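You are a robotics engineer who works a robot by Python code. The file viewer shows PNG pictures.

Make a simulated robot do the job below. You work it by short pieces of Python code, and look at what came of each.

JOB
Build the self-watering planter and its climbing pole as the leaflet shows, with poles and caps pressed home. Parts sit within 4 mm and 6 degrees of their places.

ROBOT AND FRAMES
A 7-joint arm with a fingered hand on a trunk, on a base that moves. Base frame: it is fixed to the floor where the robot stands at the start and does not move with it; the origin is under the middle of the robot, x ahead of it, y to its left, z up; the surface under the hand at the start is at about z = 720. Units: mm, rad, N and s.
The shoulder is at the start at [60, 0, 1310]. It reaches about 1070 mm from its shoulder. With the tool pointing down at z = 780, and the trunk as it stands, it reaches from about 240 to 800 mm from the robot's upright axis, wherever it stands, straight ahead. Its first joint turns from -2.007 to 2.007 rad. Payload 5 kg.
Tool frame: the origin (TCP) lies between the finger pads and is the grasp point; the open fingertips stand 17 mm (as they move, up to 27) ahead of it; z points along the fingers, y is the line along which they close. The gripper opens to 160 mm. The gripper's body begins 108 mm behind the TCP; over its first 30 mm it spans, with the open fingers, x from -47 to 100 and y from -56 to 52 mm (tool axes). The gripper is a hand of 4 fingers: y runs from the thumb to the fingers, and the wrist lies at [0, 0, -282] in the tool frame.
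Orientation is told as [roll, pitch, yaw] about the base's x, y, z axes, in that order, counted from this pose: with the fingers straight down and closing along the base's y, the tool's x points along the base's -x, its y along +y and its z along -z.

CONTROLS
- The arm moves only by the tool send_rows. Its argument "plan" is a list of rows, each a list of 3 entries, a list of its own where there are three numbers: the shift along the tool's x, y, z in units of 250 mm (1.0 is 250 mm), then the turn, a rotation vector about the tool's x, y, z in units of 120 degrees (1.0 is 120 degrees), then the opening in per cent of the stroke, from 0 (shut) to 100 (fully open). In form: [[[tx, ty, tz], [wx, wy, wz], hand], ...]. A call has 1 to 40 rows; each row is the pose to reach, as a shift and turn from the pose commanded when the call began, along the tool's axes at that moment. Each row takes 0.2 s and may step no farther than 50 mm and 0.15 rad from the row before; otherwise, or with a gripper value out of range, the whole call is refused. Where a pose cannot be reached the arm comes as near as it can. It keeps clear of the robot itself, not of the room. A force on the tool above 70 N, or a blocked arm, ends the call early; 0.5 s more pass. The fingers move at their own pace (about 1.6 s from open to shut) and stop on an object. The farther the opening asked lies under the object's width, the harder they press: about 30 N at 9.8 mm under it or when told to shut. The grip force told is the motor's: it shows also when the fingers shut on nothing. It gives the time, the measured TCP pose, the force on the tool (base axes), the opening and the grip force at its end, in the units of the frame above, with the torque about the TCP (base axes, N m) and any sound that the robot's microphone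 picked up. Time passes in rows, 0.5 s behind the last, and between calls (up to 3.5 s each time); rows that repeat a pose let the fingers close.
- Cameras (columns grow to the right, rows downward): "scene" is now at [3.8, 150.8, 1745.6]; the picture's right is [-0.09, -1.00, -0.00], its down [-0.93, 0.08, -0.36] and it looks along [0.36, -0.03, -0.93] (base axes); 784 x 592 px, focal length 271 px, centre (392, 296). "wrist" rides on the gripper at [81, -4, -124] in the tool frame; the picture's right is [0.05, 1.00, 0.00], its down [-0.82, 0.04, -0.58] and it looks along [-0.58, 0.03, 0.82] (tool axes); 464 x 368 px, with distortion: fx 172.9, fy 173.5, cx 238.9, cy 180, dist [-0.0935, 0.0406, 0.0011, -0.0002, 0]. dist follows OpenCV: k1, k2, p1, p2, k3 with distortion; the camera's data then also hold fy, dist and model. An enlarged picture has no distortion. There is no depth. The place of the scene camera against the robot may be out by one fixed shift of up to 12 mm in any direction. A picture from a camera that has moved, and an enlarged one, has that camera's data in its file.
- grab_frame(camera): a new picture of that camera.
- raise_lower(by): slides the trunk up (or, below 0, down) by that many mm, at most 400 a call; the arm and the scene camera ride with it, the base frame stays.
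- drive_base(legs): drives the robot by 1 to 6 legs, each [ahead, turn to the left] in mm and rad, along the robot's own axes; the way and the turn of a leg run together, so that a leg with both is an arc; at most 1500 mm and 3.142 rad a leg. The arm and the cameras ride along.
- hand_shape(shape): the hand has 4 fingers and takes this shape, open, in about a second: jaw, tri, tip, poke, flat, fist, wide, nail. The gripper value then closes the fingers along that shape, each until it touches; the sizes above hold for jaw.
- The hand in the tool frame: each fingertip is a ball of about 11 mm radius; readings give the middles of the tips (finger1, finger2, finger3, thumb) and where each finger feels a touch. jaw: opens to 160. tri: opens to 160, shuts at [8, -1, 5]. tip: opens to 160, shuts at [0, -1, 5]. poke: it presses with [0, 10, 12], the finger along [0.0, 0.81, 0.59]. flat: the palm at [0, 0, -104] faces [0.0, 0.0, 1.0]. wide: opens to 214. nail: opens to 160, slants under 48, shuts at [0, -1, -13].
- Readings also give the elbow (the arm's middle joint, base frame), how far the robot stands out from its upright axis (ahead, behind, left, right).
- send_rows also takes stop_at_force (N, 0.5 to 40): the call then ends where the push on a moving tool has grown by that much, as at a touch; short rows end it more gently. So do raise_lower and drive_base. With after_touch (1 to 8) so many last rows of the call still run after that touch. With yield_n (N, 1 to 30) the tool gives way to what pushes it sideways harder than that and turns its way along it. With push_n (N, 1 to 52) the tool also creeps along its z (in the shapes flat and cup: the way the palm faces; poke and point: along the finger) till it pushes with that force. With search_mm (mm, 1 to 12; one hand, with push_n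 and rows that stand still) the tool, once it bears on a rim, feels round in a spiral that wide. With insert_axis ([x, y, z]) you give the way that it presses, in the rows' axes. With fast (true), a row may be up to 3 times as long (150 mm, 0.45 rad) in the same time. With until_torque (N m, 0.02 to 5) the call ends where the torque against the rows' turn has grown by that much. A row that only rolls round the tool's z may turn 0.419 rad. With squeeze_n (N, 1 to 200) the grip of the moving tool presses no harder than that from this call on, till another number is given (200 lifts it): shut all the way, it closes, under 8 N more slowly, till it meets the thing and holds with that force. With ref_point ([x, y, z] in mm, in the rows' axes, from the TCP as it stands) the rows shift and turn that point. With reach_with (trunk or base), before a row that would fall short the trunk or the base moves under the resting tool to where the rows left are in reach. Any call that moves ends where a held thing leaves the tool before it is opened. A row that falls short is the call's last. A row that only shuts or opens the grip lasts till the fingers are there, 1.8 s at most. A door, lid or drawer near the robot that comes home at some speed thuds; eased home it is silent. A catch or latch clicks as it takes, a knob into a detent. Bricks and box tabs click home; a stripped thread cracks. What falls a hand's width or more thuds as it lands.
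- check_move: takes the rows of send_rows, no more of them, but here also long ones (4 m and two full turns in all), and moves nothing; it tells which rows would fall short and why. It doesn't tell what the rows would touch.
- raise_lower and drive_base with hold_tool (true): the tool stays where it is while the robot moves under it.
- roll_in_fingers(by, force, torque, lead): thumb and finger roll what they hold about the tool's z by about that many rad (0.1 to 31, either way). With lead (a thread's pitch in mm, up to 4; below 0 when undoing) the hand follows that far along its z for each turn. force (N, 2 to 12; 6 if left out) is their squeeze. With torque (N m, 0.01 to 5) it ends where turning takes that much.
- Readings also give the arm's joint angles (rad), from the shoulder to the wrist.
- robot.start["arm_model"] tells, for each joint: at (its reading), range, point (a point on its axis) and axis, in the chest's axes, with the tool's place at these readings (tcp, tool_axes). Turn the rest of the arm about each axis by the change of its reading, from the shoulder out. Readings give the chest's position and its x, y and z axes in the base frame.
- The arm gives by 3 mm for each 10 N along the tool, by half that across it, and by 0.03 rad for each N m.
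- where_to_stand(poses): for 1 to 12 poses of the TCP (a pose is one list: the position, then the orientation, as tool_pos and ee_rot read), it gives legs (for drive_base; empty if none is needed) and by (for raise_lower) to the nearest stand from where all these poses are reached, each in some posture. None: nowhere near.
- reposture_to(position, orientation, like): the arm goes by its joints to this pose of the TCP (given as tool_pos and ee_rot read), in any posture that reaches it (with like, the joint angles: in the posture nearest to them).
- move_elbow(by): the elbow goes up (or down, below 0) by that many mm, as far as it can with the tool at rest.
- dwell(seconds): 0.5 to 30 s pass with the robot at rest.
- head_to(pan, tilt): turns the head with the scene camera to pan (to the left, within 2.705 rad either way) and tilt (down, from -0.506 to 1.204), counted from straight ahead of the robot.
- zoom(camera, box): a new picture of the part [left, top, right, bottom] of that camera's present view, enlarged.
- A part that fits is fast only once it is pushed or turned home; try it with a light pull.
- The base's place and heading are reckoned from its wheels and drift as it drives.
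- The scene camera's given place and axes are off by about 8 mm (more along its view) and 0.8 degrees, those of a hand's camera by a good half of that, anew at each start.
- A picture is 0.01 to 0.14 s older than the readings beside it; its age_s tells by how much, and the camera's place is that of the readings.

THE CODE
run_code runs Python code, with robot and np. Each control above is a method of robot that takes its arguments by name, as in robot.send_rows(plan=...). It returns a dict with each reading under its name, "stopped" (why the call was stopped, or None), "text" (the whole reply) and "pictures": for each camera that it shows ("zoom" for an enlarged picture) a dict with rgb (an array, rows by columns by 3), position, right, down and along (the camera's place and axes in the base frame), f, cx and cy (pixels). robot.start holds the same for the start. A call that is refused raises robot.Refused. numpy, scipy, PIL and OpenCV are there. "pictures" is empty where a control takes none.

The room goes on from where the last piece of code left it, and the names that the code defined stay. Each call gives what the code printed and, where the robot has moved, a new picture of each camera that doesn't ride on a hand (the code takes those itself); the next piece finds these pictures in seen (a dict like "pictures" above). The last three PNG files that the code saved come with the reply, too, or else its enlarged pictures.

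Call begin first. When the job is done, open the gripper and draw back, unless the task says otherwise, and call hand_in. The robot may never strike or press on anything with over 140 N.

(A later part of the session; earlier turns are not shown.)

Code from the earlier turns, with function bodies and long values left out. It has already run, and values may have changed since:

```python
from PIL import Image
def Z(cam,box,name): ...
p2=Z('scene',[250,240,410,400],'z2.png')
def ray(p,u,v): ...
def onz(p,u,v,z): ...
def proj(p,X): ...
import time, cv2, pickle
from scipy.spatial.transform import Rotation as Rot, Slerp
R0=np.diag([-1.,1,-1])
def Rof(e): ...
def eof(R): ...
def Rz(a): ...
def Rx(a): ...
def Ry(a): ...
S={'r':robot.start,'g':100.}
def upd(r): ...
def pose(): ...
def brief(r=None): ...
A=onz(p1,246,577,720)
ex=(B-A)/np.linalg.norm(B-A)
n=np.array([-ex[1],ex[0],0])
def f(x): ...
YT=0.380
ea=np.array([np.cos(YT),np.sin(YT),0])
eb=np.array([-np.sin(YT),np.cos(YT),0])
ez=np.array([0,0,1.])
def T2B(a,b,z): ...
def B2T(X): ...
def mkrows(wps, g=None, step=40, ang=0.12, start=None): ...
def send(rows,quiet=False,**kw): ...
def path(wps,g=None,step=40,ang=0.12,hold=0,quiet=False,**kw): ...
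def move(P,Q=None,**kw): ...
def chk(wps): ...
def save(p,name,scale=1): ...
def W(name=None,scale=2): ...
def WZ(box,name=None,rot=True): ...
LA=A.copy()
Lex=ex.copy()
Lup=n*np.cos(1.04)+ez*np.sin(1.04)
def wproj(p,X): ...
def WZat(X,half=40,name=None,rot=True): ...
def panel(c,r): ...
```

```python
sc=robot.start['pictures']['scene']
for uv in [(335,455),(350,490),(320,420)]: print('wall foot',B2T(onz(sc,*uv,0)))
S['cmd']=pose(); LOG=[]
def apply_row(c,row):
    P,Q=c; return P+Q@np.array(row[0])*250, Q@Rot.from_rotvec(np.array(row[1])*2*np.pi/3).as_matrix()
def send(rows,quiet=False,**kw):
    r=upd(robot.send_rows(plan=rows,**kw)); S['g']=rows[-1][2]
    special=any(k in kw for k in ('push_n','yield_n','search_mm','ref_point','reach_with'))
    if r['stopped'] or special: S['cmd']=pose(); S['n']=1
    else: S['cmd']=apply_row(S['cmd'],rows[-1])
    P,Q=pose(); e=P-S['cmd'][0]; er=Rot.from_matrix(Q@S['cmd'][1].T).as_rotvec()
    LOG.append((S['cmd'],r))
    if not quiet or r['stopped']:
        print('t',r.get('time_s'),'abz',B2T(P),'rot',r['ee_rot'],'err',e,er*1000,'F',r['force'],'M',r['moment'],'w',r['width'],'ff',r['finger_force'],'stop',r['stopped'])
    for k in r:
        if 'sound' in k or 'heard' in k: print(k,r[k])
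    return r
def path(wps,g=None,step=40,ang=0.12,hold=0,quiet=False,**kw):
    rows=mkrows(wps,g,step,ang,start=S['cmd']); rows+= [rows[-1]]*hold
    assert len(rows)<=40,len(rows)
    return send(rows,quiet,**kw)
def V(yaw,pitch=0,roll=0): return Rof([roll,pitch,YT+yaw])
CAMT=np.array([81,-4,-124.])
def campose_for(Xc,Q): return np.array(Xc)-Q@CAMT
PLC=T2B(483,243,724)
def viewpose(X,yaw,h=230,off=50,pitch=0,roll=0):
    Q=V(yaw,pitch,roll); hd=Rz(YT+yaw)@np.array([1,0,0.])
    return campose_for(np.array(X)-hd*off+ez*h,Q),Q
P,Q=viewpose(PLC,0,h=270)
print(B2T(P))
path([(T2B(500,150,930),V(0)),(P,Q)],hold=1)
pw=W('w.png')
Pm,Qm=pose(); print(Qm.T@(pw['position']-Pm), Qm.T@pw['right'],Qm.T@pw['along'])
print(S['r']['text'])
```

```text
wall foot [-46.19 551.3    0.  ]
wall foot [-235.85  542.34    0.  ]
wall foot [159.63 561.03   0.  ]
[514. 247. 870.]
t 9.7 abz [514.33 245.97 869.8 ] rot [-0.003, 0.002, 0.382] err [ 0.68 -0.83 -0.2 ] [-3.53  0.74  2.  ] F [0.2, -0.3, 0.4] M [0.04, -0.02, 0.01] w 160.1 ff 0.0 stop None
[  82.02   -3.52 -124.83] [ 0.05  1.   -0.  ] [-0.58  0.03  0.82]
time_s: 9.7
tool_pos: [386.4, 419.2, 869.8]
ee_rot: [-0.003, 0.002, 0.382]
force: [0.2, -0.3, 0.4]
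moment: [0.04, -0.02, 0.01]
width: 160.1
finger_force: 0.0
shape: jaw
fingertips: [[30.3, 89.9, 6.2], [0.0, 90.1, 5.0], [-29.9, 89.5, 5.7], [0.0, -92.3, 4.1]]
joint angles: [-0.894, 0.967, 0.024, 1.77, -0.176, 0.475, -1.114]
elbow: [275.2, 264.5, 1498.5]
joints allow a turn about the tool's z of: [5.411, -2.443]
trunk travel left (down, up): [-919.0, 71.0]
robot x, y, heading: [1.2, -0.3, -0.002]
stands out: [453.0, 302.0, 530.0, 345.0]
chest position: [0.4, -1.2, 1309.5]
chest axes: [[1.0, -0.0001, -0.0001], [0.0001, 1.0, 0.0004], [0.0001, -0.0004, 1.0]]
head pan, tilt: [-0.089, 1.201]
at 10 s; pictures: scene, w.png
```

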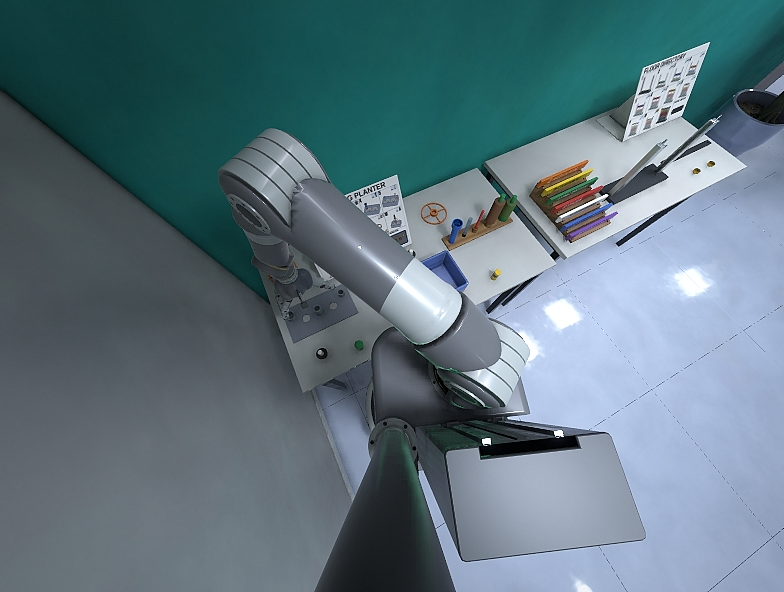

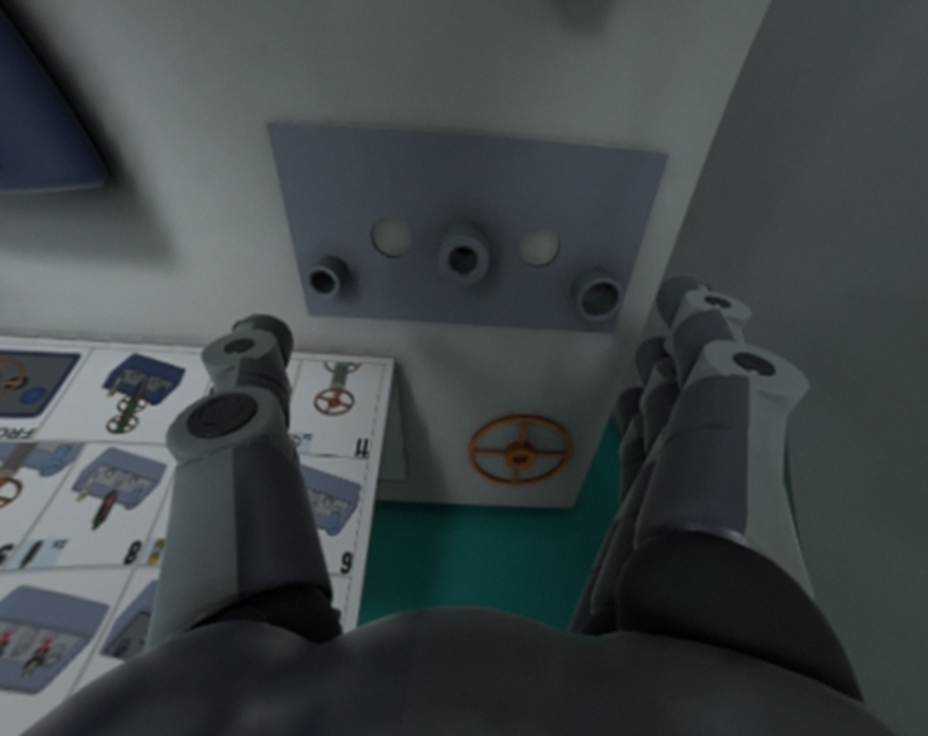

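```python
VIEWS={}
def tile(p,pts,margin=4,minw=78):
    uv=wproj(p,pts); lo=uv.min(0)-margin; hi=uv.max(0)+margin
    c=(lo+hi)/2; w=max(hi[0]-lo[0],(hi[1]-lo[1])*464/368,minw); w=min(w,464); h=w*368/464
    c[0]=np.clip(c[0],w/2,464-w/2); c[1]=np.clip(c[1],h/2,368-h/2)
    return robot.zoom(camera='wrist',box=[int(round(x)) for x in (c[0]-w/2,c[1]-h/2,c[0]+w/2,c[1]+h/2)])['pictures']['zoom']
def boxpts(a,b,z,da,db=None,dz=0):
    db=da if db is None else db
    return np.array([T2B(a+i*da,b+j*db,z+k*dz) for i in(-1,1) for j in(-1,1) for k in (0,1)])
def capture(name,regions):
    p=W(); v=dict(full=p,tiles=[tile(p,r) for r in regions],cmd=S['cmd'],r={k:x for k,x in S['r'].items() if k!='pictures'})
    VIEWS[name]=v; return v
PREG=[boxpts(483,243,720,78,140,40),boxpts(483,243,720,25,75,45),boxpts(515,140,720,45,40,30),boxpts(515,345,720,45,40,30)]
def showcam():
    p=W(); Rc=np.array([p['right'],p['down'],p['along']]).T
    for nm,(P,Q) in (('meas',pose()),('cmd',S['cmd'])):
        print('  ',nm,Q.T@(p['position']-P), Rot.from_matrix(Q.T@Rc).as_rotvec()*1000)
capture('p0',PREG); showcam()
for i,(yaw,pit,rol,h,off) in enumerate([(0.7,0,0,270,50),(-0.7,0,0,270,50),(-1.4,0,0,280,40),(-2.2,0,0,280,40)]):
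    P,Q=viewpose(PLC,yaw,h,off,pit,rol)
    move(P,Q,hold=1,ang=0.14); print(S['r']['joint angles'],S['r']['elbow'])
    capture('p%d'%(i+1),PREG); showcam()
def sheet(ims,name,cols=2,scale=1):
    ims=[Image.fromarray(i['rgb']) if isinstance(i,dict) else (Image.fromarray(i) if isinstance(i,np.ndarray) else i) for i in ims]
    if scale!=1: ims=[i.resize((int(i.width*scale),int(i.height*scale)),Image.LANCZOS) for i in ims]
    w=max(i.width for i in ims);h=max(i.height for i in ims); rows=(len(ims)+cols-1)//cols
    o=Image.new('RGB',(w*cols,h*rows))
    for k,i in enumerate(ims): o.paste(i,((k%cols)*w,(k//cols)*h))
    o.save(name)
sheet([VIEWS['p%d'%i]['tiles'][0] for i in range(5)]+[VIEWS['p0']['tiles'][1]],'s.png',3)
```

```text
meas [  82.02   -3.52 -124.83] [-490.2  -465.26 1468.02]
   cmd [  81.43   -4.34 -124.8 ] [-486.65 -465.22 1465.58]
t 11.0 abz [506.67 265.62 870.9 ] rot [-0.006, 0.003, 1.08] err [2.51 0.55 0.9 ] [-5.47 -3.88  0.01] F [0.6, 0.4, -0.2] M [-0.01, 0.0, -0.01] w 160.1 ff 0.0 stop None
[-0.827, 0.977, 0.155, 1.763, -0.456, 0.497, -1.56] [288.3, 255.2, 1490.8]
   meas [  84.52   -2.4  -123.23] [-489.98 -467.61 1467.15]
   cmd [  82.48   -3.61 -124.4 ] [-482.97 -469.51 1465.91]
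t 13.5 abz [511.16 226.45 870.  ] rot [0.001, -0.002, -0.325] err [1.6  1.03 0.  ] [ 0.31 -2.21 -5.  ] F [-0.3, 0.5, 0.4] M [0.02, -0.02, 0.02] w 160.1 ff 0.1 stop None
[-0.976, 0.951, -0.113, 1.82, 0.133, 0.44, -0.675] [253.0, 279.6, 1503.2]
   meas [  81.85   -6.12 -125.47] [-491.81 -467.93 1465.9 ]
   cmd [  80.94   -4.35 -125.3 ] [-493.25 -470.34 1470.62]
t 15.0 abz [494.92 204.94 880.3 ] rot [0.005, -0.002, -1.02] err [0.32 1.92 0.3 ] [ 0.91 -5.31  0.01] F [-0.6, 0.4, -0.2] M [0.01, -0.02, 0.01] w 160.1 ff 0.1 stop None
[-1.052, 0.915, -0.227, 1.911, 0.405, 0.428, -0.232] [234.8, 282.8, 1518.9]
   meas [  81.07   -5.29 -125.19] [-490.68 -464.29 1467.01]
   cmd [  82.79   -4.63 -125.3 ] [-496.16 -462.3  1468.1 ]
t 16.7 abz [462.93 207.6  881.7 ] rot [0.002, 0.0, -1.823] err [0.72 0.4  1.7 ] [-0.5  -1.94 -3.  ] F [0.5, -0.4, -0.5] M [0.01, 0.0, -0.02] w 160.1 ff 0.2 stop None
[-1.225, 0.92, -0.377, 1.991, 0.745, 0.456, 0.305] [185.4, 301.7, 1517.2]
   meas [  81.71   -4.08 -122.81] [-490.6  -465.97 1467.51]
   cmd [  82.28   -3.48 -124.5 ] [-491.67 -465.46 1470.99]
at 17 s; pictures: scene, s.png
```

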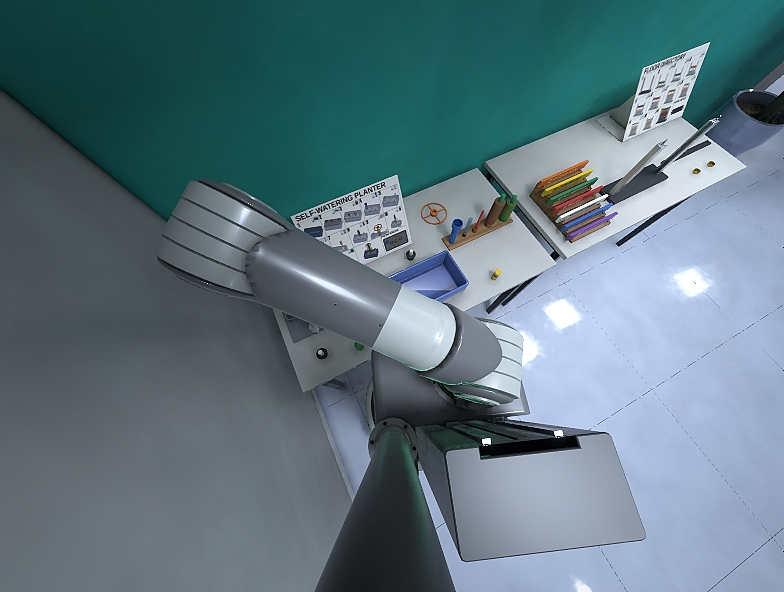

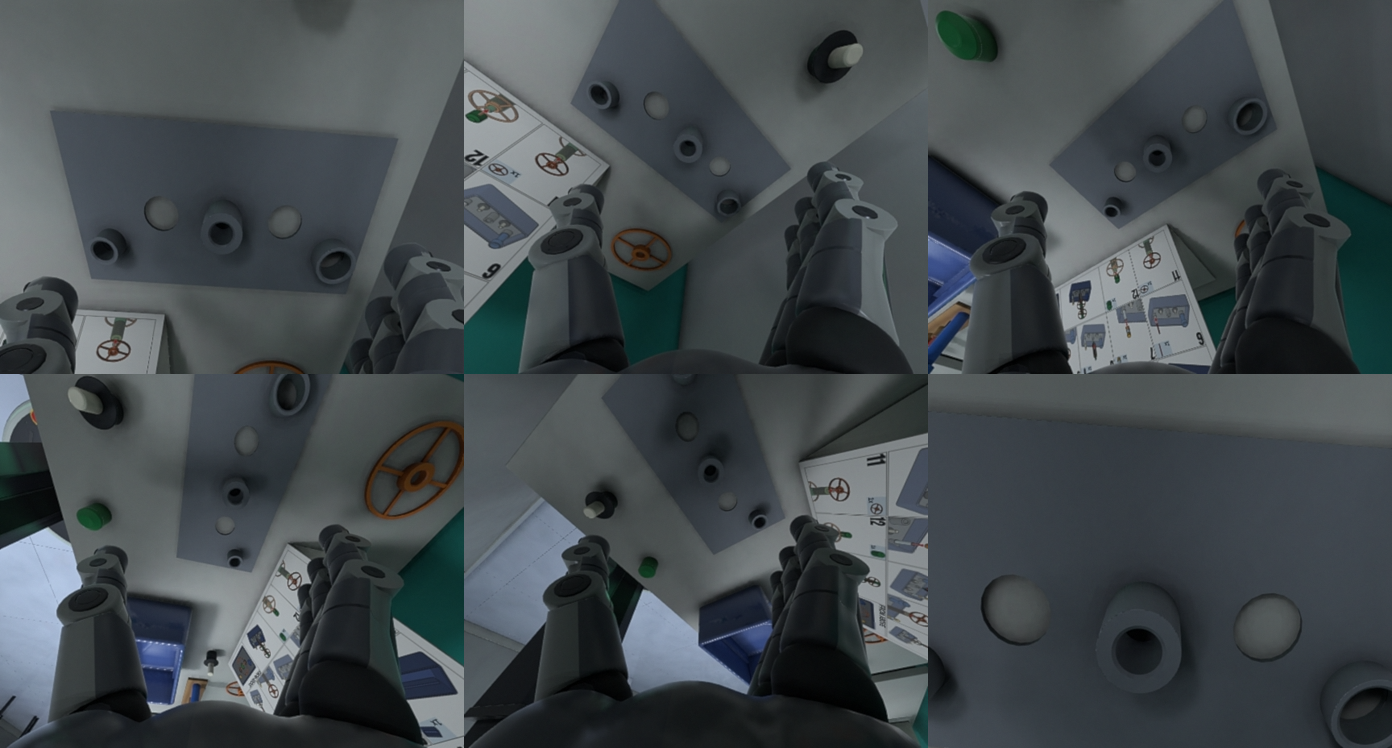

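```python
def lookpose(X,yaw,dist,pitch=0,roll=0,vang=0.30):
    # camera at dist from X; X seen at angle vang from tool z (toward tool -x)
    Q=Rz(YT+yaw)@Ry(pitch)@Rx(roll)@R0
    d=Q@np.array([-np.sin(vang),0,np.cos(vang)])
    return campose_for(np.array(X)-d*dist,Q),Q
lst=[(-3.0,280,0,0,0.25),(-1.6,290,0.3,0,0.45),(-1.6,290,-0.3,0,0.3),(0,270,0,0.35,0.3),(0,280,0,-0.3,0.3),(0,260,0.35,0,0.45),(0,280,-0.35,0,0.3),(0,225,0,0,0.35)]
for i,(yaw,d,pit,rol,va) in enumerate(lst):
    P,Q=lookpose(PLC,yaw,d,pit,rol,va)
    print(i,B2T(P),'wrist',B2T(P+Q@[0,0,-282]),'tips',B2T(P+Q@[0,100,17]),B2T(P+Q@[0,-100,17]))
```

```text
0 [471.95 237.39 871.3 ] wrist [ 471.95  237.39 1153.3 ] tips [486.07 138.39 854.3 ] [457.84 336.38 854.3 ]
1 [487.07 245.48 868.34] wrist [ 484.64  162.18 1137.75] tips [587.18 247.58 852.1 ] [387.26 253.42 852.1 ]
2 [488.45 292.58 868.82] wrist [ 490.88  375.88 1138.23] tips [588.26 284.64 852.58] [388.35 290.48 852.58]
3 [484.21 200.83 851.19] wrist [ 484.21  104.13 1116.1 ] tips [484.21 300.6  869.51] [484.21 112.72 800.93]
4 [481.25 289.23 859.9 ] wrist [ 481.25  372.56 1129.31] tips [481.25 379.74 814.11] [481.25 188.67 873.21]
5 [490.61 247.   838.44] wrist [ 587.31  247.   1103.35] tips [484.78 347.   822.47] [484.78 147.   822.47]
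6 [432.16 247.   858.2 ] wrist [ 335.46  247.   1123.1 ] tips [437.99 347.   842.23] [437.99 147.   842.23]
7 [486.85 247.   811.36] wrist [ 486.85  247.   1093.36] tips [486.85 347.   794.36] [486.85 147.   794.36]
at 17 s; pictures: none, as the robot has not moved
```

```python
for i,(yaw,d,pit,rol,va) in enumerate(lst):
    P,Q=lookpose(PLC,yaw,d,pit,rol,va)
    r=move(P,Q,hold=1,ang=0.13); print(S['r']['joint angles'],S['r']['elbow'])
    if r['stopped']: break
    capture('p%d'%(i+5),PREG)
sheet([VIEWS['p%d'%i]['tiles'][1] for i in range(5,13)],'s.png',3)
```

```text
t 18.7 abz [474.22 237.22 872.8 ] rot [0.005, -0.005, -2.619] err [2.16 0.69 1.5 ] [-6.83  1.84  1.01] F [0.3, 0.2, 0.6] M [-0.05, 0.02, 0.01] w 160.1 ff 0.0 stop None
[-1.419, 1.035, -0.569, 1.902, 0.908, 0.642, 0.983] [134.7, 343.4, 1479.0]
t 21.4 abz [487.49 245.38 868.9 ] rot [0.004, 0.295, -1.214] err [0.43 0.06 0.56] [-3.37 -5.32  4.83] F [0.0, -0.4, -0.2] M [-0.01, 0.0, 0.0] w 160.1 ff 0.2 stop None
[-0.646, 0.935, 0.161, 1.969, 0.785, 0.22, -0.501] [323.0, 207.1, 1507.0]
t 23.1 abz [490.16 292.77 868.6 ] rot [-0.002, -0.301, -1.223] err [ 1.52  0.81 -0.22] [-1.59  1.45 -3.59] F [0.8, -0.1, 0.6] M [-0.03, 0.03, -0.03] w 160.1 ff 0.0 stop None
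[-1.51, 1.178, -0.546, 1.536, 0.199, 0.92, 0.267] [103.9, 370.2, 1426.7]
t 26.2 abz [485.77 200.09 851.7 ] rot [0.345, -0.008, 0.385] err [ 1.72 -0.11  0.51] [-1.65 -9.29  4.98] F [0.1, -0.1, -0.1] M [0.01, -0.03, -0.05] w 160.1 ff 0.0 stop None
[-0.257, 1.049, 0.45, 2.004, -0.463, 0.119, -1.072] [397.2, 106.2, 1471.5]
t 27.8 abz [481.71 290.23 860.  ] rot [-0.304, -0.001, 0.381] err [0.06 1.1  0.1 ] [-3.34 -2.41  1.  ] F [0.5, 0.5, 0.5] M [-0.01, 0.0, 0.05] w 160.1 ff 0.0 stop None
[-1.082, 1.084, 0.061, 1.564, -0.642, 0.869, -0.721] [223.8, 318.3, 1457.9]
t 29.3 abz [492.1  247.21 836.9 ] rot [-0.001, 0.352, 0.379] err [ 1.3   0.74 -1.54] [-1.61  1.51 -0.66] F [-0.4, 0.6, 0.7] M [0.03, -0.02, -0.01] w 160.1 ff 0.1 stop None
[-0.616, 1.201, 0.33, 1.466, -0.492, 0.983, -1.239] [356.1, 227.5, 1411.7]
t 31.2 abz [434.57 247.14 858.9 ] rot [-0.005, -0.348, 0.378] err [2.19 1.02 0.7 ] [-5.11  0.12 -3.71] F [0.5, -0.5, 0.3] M [0.01, 0.02, -0.01] w 160.1 ff 0.0 stop None
[-1.525, 0.977, -0.386, 2.175, -0.126, -0.209, -0.382] [88.6, 341.7, 1496.9]
t 32.6 abz [488.23 247.78 810.1 ] rot [-0.006, -0.004, 0.382] err [ 1.    1.24 -1.26] [-4.08 -5.94  1.99] F [0.6, 0.6, -0.4] M [-0.02, -0.02, 0.0] w 160.1 ff 0.1 stop None
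[-0.836, 1.082, 0.124, 1.778, -0.489, 0.351, -0.764] [298.7, 271.2, 1456.4]
at 33 s; pictures: scene, s.png
```

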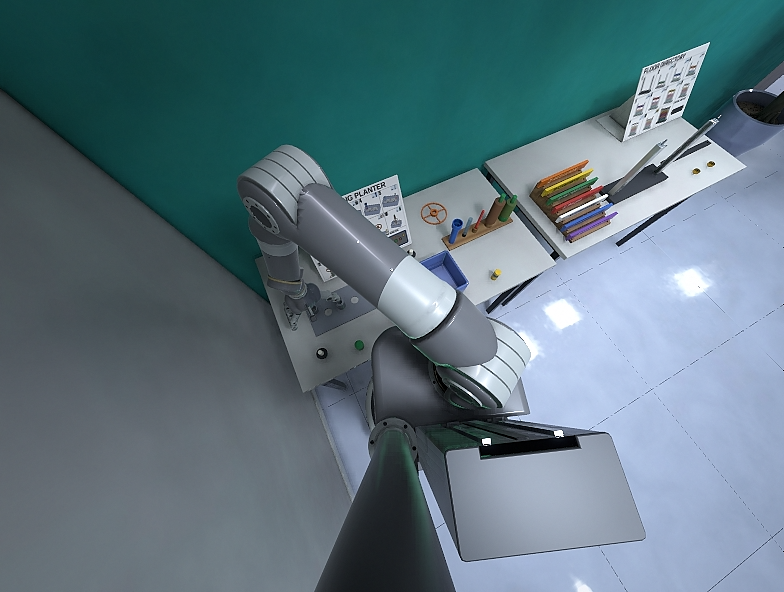

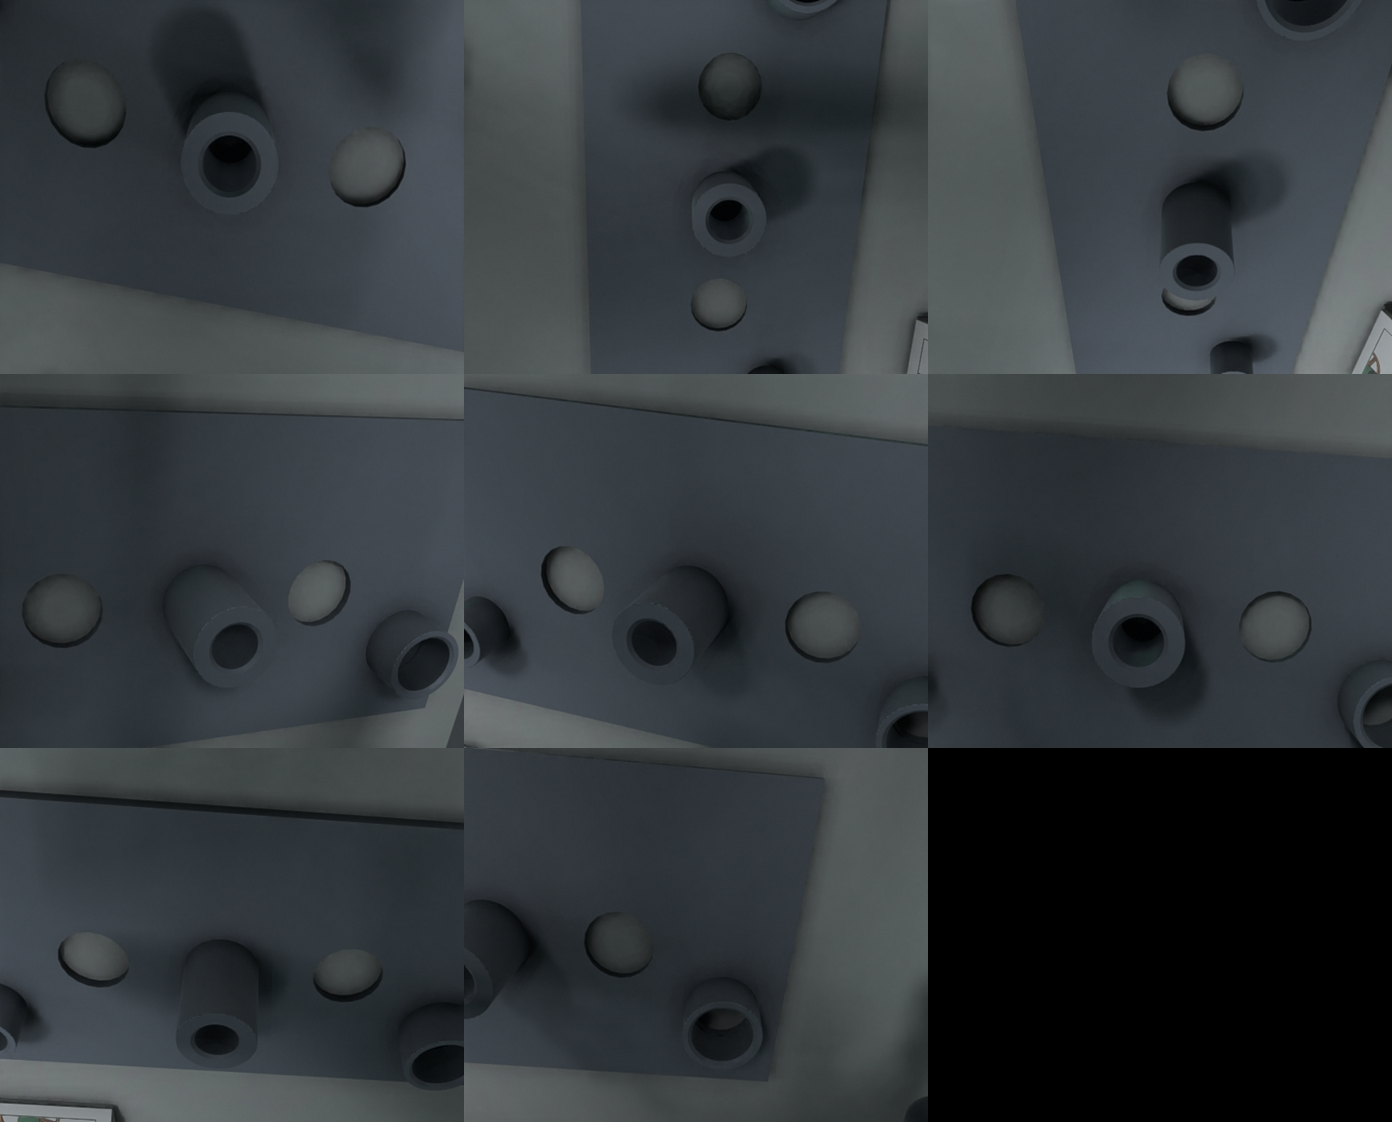

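```python
v=VIEWS['p12']
for t in v['tiles']: print({k:x for k,x in t.items() if k in('f','cx','cy','position')})
print(wproj(v['full'],PREG[1]))
sheet(v['tiles']+[v['full']],'s.png',3)
```

```text
{'position': array([287.3, 376.8, 933.8]), 'f': 225.1, 'cx': 239.2, 'cy': 251.2}
{'position': array([287.3, 376.8, 933.8]), 'f': 481.9, 'cx': 241.9, 'cy': 310.0}
{'position': array([287.3, 376.8, 933.8]), 'f': 719.0, 'cx': 618.2, 'cy': 305.7}
{'position': array([287.3, 376.8, 933.8]), 'f': 738.7, 'cx': -116.1, 'cy': 279.4}
[[174.28 107.66]
 [159.94 118.58]
 [298.31 114.37]
 [310.99 126.51]
 [179.74 146.  ]
 [168.59 162.77]
 [289.71 151.36]
 [298.92 168.82]]
at 33 s; pictures: s.png
```

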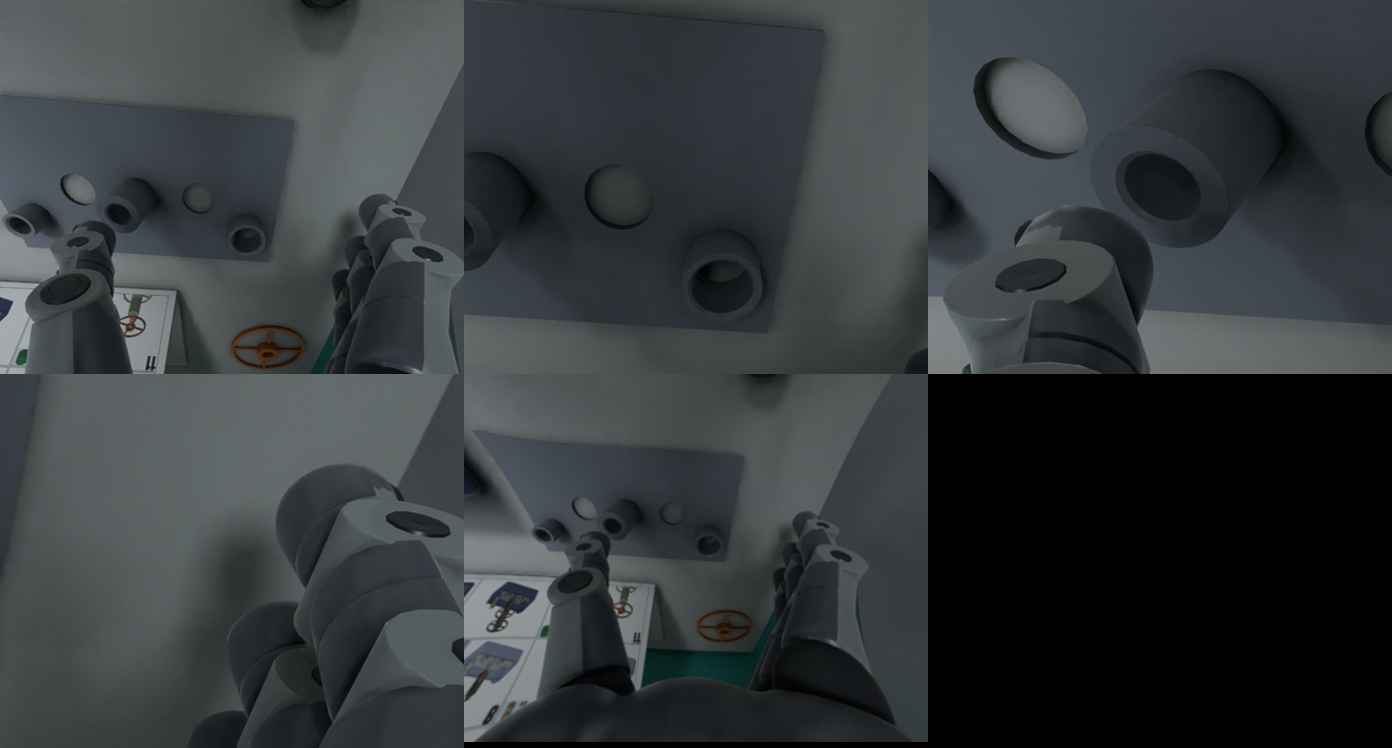

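```python
print(S['r']['text'])
p2b=Z('scene',[250,240,410,400],'z2.png')
sheet([p2,p2b],'s.png',2)
for n_ in ('p10','p11','p12'):
    print(n_,VIEWS[n_]['r']['text'][-300:])
sheet([VIEWS[k]['full'] for k in ('p0','p8','p9','p10','p11','p12')],'s2.png',3)
```

```text
time_s: 32.6
tool_pos: [361.5, 411.2, 810.1]
ee_rot: [-0.006, -0.004, 0.382]
force: [0.6, 0.6, -0.4]
moment: [-0.02, -0.02, 0.0]
width: 160.1
finger_force: 0.1
shape: jaw
fingertips: [[30.3, 89.9, 6.2], [0.0, 90.1, 5.0], [-29.9, 89.5, 5.7], [0.5, -91.7, 3.9]]
joint angles: [-0.836, 1.082, 0.124, 1.778, -0.489, 0.351, -0.764]
elbow: [298.7, 271.2, 1456.4]
joints allow a turn about the tool's z of: [5.236, -2.618]
trunk travel left (down, up): [-919.0, 71.0]
robot x, y, heading: [1.1, -0.3, -0.002]
stands out: [423.0, 302.0, 521.0, 345.0]
chest position: [0.0, 1.4, 1309.8]
chest axes: [[1.0, 0.0, -0.0005], [0.0, 1.0, -0.0002], [0.0005, 0.0002, 1.0]]
head pan, tilt: [-0.089, 1.201]
p10 ool's z of: [5.411, -2.094]
trunk travel left (down, up): [-919.0, 71.0]
robot x, y, heading: [1.2, -0.3, -0.002]
stands out: [515.0, 302.0, 522.0, 345.0]
chest position: [-0.1, 1.4, 1309.5]
chest axes: [[1.0, 0.0, -0.0004], [0.0, 1.0, -0.0002], [0.0004, 0.0002, 1.0]]
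head pan, tilt: [-0.089, 1.201]
p11  z of: [5.061, -1.92]
trunk travel left (down, up): [-919.0, 71.0]
robot x, y, heading: [1.2, -0.3, -0.002]
stands out: [367.0, 302.0, 502.0, 345.0]
chest position: [0.1, 1.6, 1309.8]
chest axes: [[1.0, -0.0001, -0.0005], [0.0001, 1.0, -0.0003], [0.0005, 0.0003, 1.0]]
head pan, tilt: [-0.089, 1.201]
p12 tool's z of: [5.236, -2.618]
trunk travel left (down, up): [-919.0, 71.0]
robot x, y, heading: [1.1, -0.3, -0.002]
stands out: [423.0, 302.0, 521.0, 345.0]
chest position: [0.0, 1.4, 1309.8]
chest axes: [[1.0, 0.0, -0.0005], [0.0, 1.0, -0.0002], [0.0005, 0.0002, 1.0]]
head pan, tilt: [-0.089, 1.201]
at 33 s; pictures: z2.png, s.png, s2.png
```

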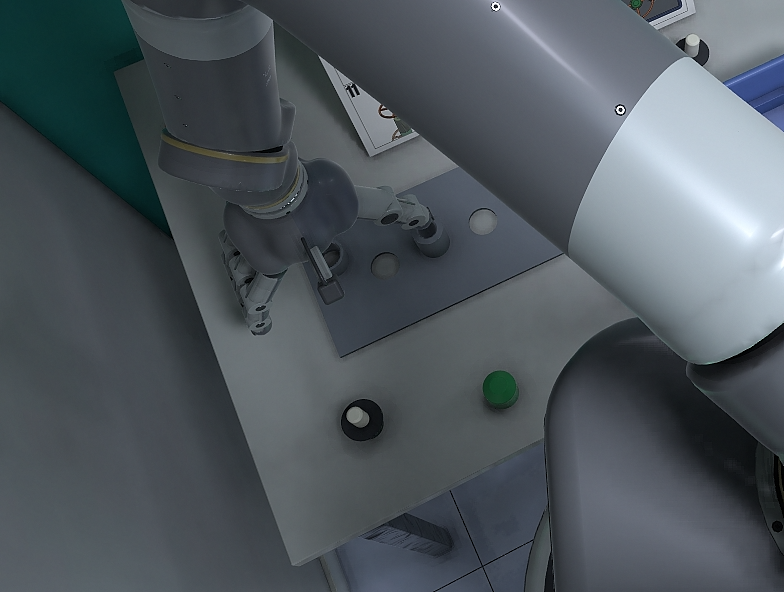

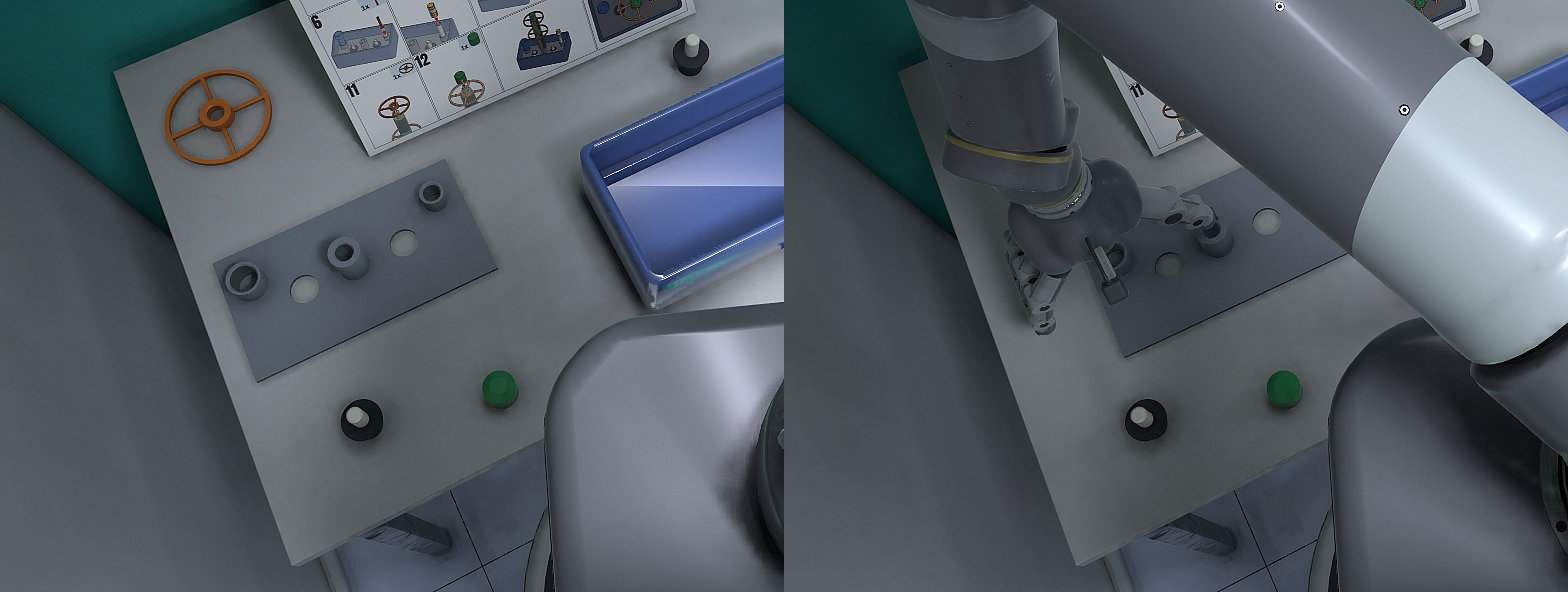

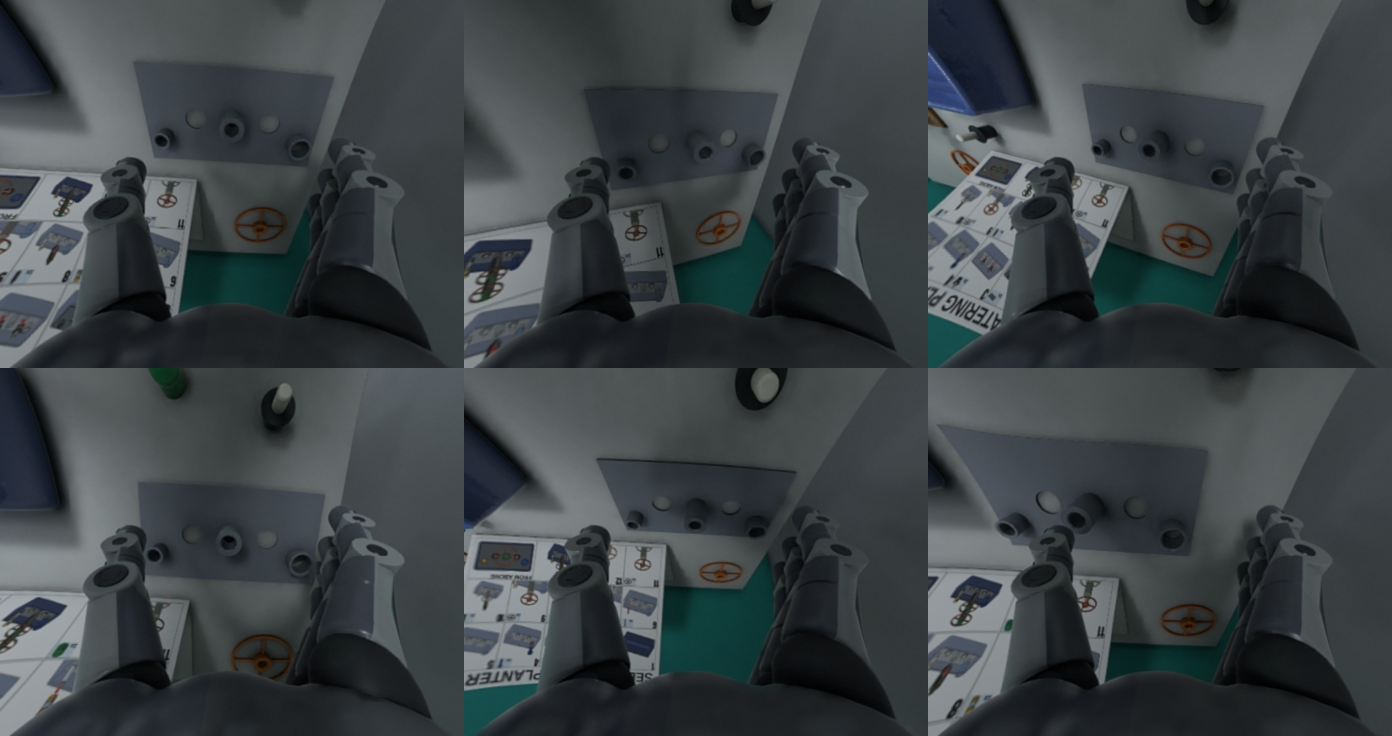

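```python
from scipy.ndimage import map_coordinates, gaussian_filter
CAL=np.zeros(6)  # camera-frame correction: translation, rotvec
def campose(p,cal=None,d=None):
    Rc=np.array([p['right'],p['down'],p['along']]).T
    u,_,vt=np.linalg.svd(Rc); Rc=u@vt
    c=np.array(p['position'],float)
    if p.get('scene'): cal=SCAL if cal is None else cal
    cal=CAL if cal is None else cal
    if d is not None: cal=cal+d
    return c+Rc@cal[:3], Rc@Rot.from_rotvec(cal[3:]).as_matrix()
def pj(p,X,cal=None,d=None,cp=None):
    c,Rc=cp or campose(p,cal,d); Y=(np.asarray(X,float)-c)@Rc
    x=Y[...,0]/Y[...,2]; y=Y[...,1]/Y[...,2]
    if 'dist' in p:
        k1,k2,q1,q2,k3=p['dist']; r2=x*x+y*y; s=1+k1*r2+k2*r2*r2
        x,y=x*s+2*q1*x*y+q2*(r2+2*x*x), y*s+q1*(r2+2*y*y)+2*q2*x*y
    return np.stack([p['cx']+p['f']*x,p['cy']+p.get('fy',p['f'])*y],-1)
def rayc(p,u,v):
    c,Rc=campose(p)
    if 'dist' in p:
        K=np.array([[p['f'],0,p['cx']],[0,p['fy'],p['cy']],[0,0,1]])
        x,y=cv2.undistortPoints(np.array([[[u,v]]],float),K,np.array(p['dist'],float))[0,0]
    else: x,y=(u-p['cx'])/p['f'],(v-p['cy'])/p['f']
    d=Rc@np.array([x,y,1]); return c,d/np.linalg.norm(d)
def hit(p,u,v,z):
    o,d=rayc(p,u,v); return B2T(o+d*(z-o[2])/d[2])
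def triang(obs):
    A_=np.zeros((3,3));b_=np.zeros(3);rs=[rayc(*o) for o in obs]
    for o,d in rs: M=np.eye(3)-np.outer(d,d);A_+=M;b_+=M@o
    X=np.linalg.solve(A_,b_); return B2T(X),[round(float(np.linalg.norm(np.cross(X-o,d))),2) for o,d in rs]
RT=np.array([ea,eb,ez]).T
def TB(X): return np.asarray(X,float)@RT.T
# curves: (points, points a little to the "outer" side, polarity); all in table coords
def circ(c,r,n=40,pol=0,ax=None,t0=0,t1=2*np.pi):
    t=np.linspace(t0,t1,n,endpoint=False); e1,e2=np.array([1.,0,0]),np.array([0,1.,0])
    if ax is not None:
        ax=np.array(ax,float)/np.linalg.norm(ax); e1=e1-ax*(e1@ax); e1/=np.linalg.norm(e1); e2=np.cross(ax,e1)
    d=np.outer(np.cos(t),e1)+np.outer(np.sin(t),e2); tg=np.outer(-np.sin(t),e1)+np.outer(np.cos(t),e2)
    return (np.array(c)+r*d,tg,d,pol)
def seg(p,q,out,n=20,pol=0):
    p,q=np.array(p,float),np.array(q,float); t=np.linspace(0,1,n)[:,None]
    return (p+(q-p)*t,np.tile((q-p)/np.linalg.norm(q-p),(n,1)),np.tile(np.array(out,float),(n,1)),pol)
def sil(c0,c1,r,cam,n=12,pol=0,sides=(1,-1)):
    c0,c1=np.array(c0,float),np.array(c1,float); ax=(c1-c0)/np.linalg.norm(c1-c0)
    v=cam-c0; v=v-ax*(v@ax); D=np.linalg.norm(v); v/=D; w=np.cross(ax,v); cs=min(r/D,0.999); sn=np.sqrt(1-cs*cs)
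    return [seg(c0+r*(v*cs+s*w*sn),c1+r*(v*cs+s*w*sn),v*cs+s*w*sn,n,pol) for s in sides]
def prep(p):
    if '_g' not in p: p['_g']=gaussian_filter(p['rgb'].astype(np.float32),(0.8,0.8,0))
    return p['_g']
def cat(curves):
    return np.concatenate([c[0] for c in curves]),np.concatenate([c[1] for c in curves]),np.concatenate([c[2] for c in curves]),np.concatenate([np.full(len(c[0]),c[3]) for c in curves])
def find_edges(p,cp,curves,rng_mm,thr=1.0):
    X,Tg,O,pol=cat(curves); XB=TB(X); uv=pj(p,XB,cp=cp); t=pj(p,TB(X+Tg*0.1),cp=cp)-uv; o=pj(p,TB(X+O*0.1),cp=cp)-uv
    nrm=np.stack([t[:,1],-t[:,0]],-1); nrm/=np.linalg.norm(nrm,axis=1,keepdims=True)+1e-12
    nrm*=np.sign((nrm*o).sum(1))[:,None]
    dep=(XB-cp[0])@cp[1][:,2]; sc=p['f']/np.maximum(dep,1)
    k=np.maximum(rng_mm*sc,1.6); s=np.linspace(-1,1,41)[None,:]*k[:,None]
    g=prep(p); H,Wd=g.shape[:2]
    def samp(off):
        U=uv[:,0:1]+nrm[:,0:1]*(s+off); Vv=uv[:,1:2]+nrm[:,1:2]*(s+off)
        return np.stack([map_coordinates(g[...,c],[Vv,U],order=1,mode='nearest') for c in range(3)],-1)
    d=samp(0.7)-samp(-0.7); mag=np.linalg.norm(d,axis=-1)/np.sqrt(3); lum=d.mean(-1)
    mag=np.where((pol[:,None]*lum)<0,0,mag)
    loc=np.zeros_like(mag,bool); loc[:,1:-1]=(mag[:,1:-1]>=mag[:,:-2])&(mag[:,1:-1]>mag[:,2:])
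    score=np.where(loc,np.sqrt(mag)*np.exp(-0.5*(np.linspace(-1,1,41)/0.8)**2),0)
    j=score.argmax(1); i=np.arange(len(j)); jj=np.clip(j,1,39)
    a,b,c=mag[i,jj-1],mag[i,jj],mag[i,jj+1]; den=a-2*b+c; dj=np.where(np.abs(den)>1e-6,0.5*(a-c)/np.where(np.abs(den)>1e-6,den,1),0).clip(-.5,.5)
    off=(jj+dj-20)/20*k
    ok=(score[i,j]>0)&(b>thr)&(dep>20)&(uv[:,0]>3)&(uv[:,0]<Wd-4)&(uv[:,1]>3)&(uv[:,1]<H-4)
    return dict(ok=ok,e=uv+nrm*off[:,None],n=nrm,sc=sc)
def overlay(p,curves,cp=None,scale=2,ed=None,gain=None,rot=False):
    cp=cp or campose(p); im=p['rgb'].astype(np.float32)
    gain=gain or min(3,235/np.percentile(im,99.5)); im=np.clip(im*gain,0,255).astype(np.uint8)
    im=cv2.resize(im,None,fx=scale,fy=scale,interpolation=cv2.INTER_CUBIC)
    if curves:
        for u,v in (pj(p,TB(cat(curves)[0]),cp=cp)+0.5)*scale-0.5:
            if np.isfinite(u) and abs(u)<5000 and abs(v)<5000: cv2.circle(im,(int(round(u)),int(round(v))),1,(255,255,0),-1)
    if ed is not None:
        for u,v in ((ed['e']+0.5)*scale-0.5)[ed['ok']]: cv2.circle(im,(int(round(u)),int(round(v))),1,(255,0,255),-1)
    return im[::-1,::-1].copy() if rot else im
v0=VIEWS['p0']['tiles']
sheet([overlay(t,None) for t in v0],'s.png',2)
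```

```text
at 33 s; pictures: s.png
```

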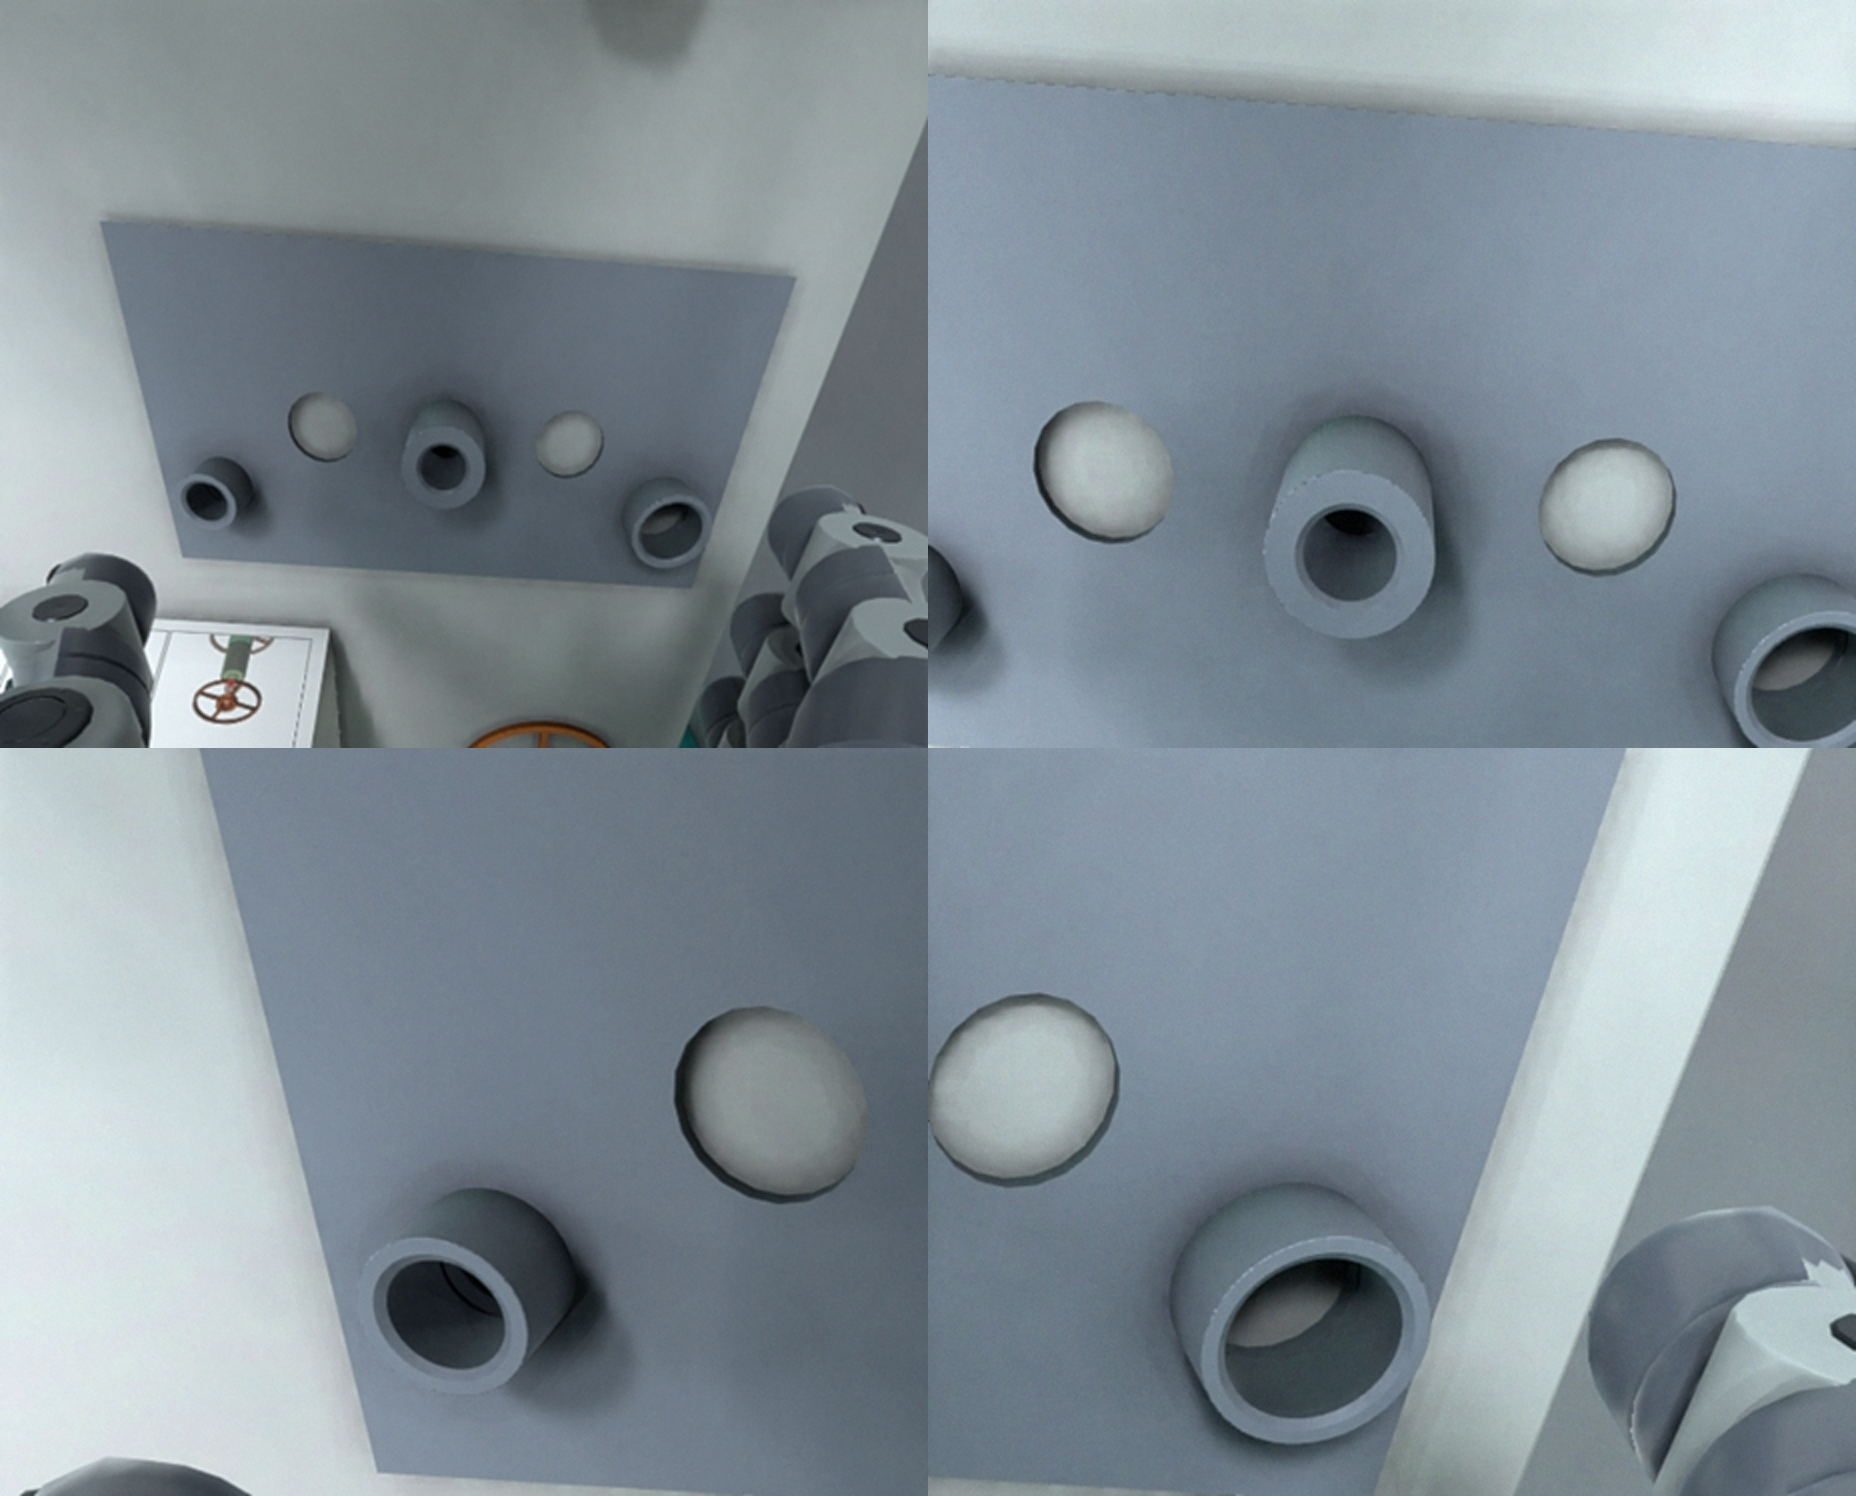

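```python
t=v0[0]
for nm,(u,v,z) in dict(c1=(102,222,723),c2=(796,277,723),c3=(692,588,723),c4=(182,557,723),h1=(322,426,723),h2=(570,444,723),s0=(443,467,765),s1=(206,501,745),s2=(669,535,745)).items(): print(nm,hit(t,u/2,v/2,z))
print(triang([(v0[1],(1350-928)/2,553/2),(VIEWS['p8']['tiles'][1],235,646-374),(VIEWS['p9']['tiles'][1],653-464,641-374),(VIEWS['p11']['tiles'][1],216,1040-748),(VIEWS['p5']['tiles'][1],230,162),(VIEWS['p7']['tiles'][1],1197-928,271)]))
print(triang([(v0[1],(1104-928)/2,472/2),(VIEWS['p8']['tiles'][1],62,610-374),(VIEWS['p9']['tiles'][1],573-464,580-374),(VIEWS['p11']['tiles'][1],94,960-748),(VIEWS['p5']['tiles'][1],368,167)]))
```

```text
c1 [436.57 100.15 723.  ]
c2 [440.11 376.3  723.  ]
c3 [586.84 375.21 723.  ]
c4 [582.68  96.95 723.  ]
h1 [509.76 178.39 723.  ]
h2 [511.83 295.24 723.  ]
s0 [511.69 236.48 765.  ]
s1 [540.47 126.7  745.  ]
s2 [545.87 345.21 745.  ]
(array([504.15, 238.64, 775.86]), [3.86, 5.32, 1.23, 1.48, 6.89, 4.53])
(array([504.34, 182.43, 733.12]), [3.08, 4.74, 1.51, 0.81, 6.94])
at 33 s; pictures: none, as the robot has not moved
```

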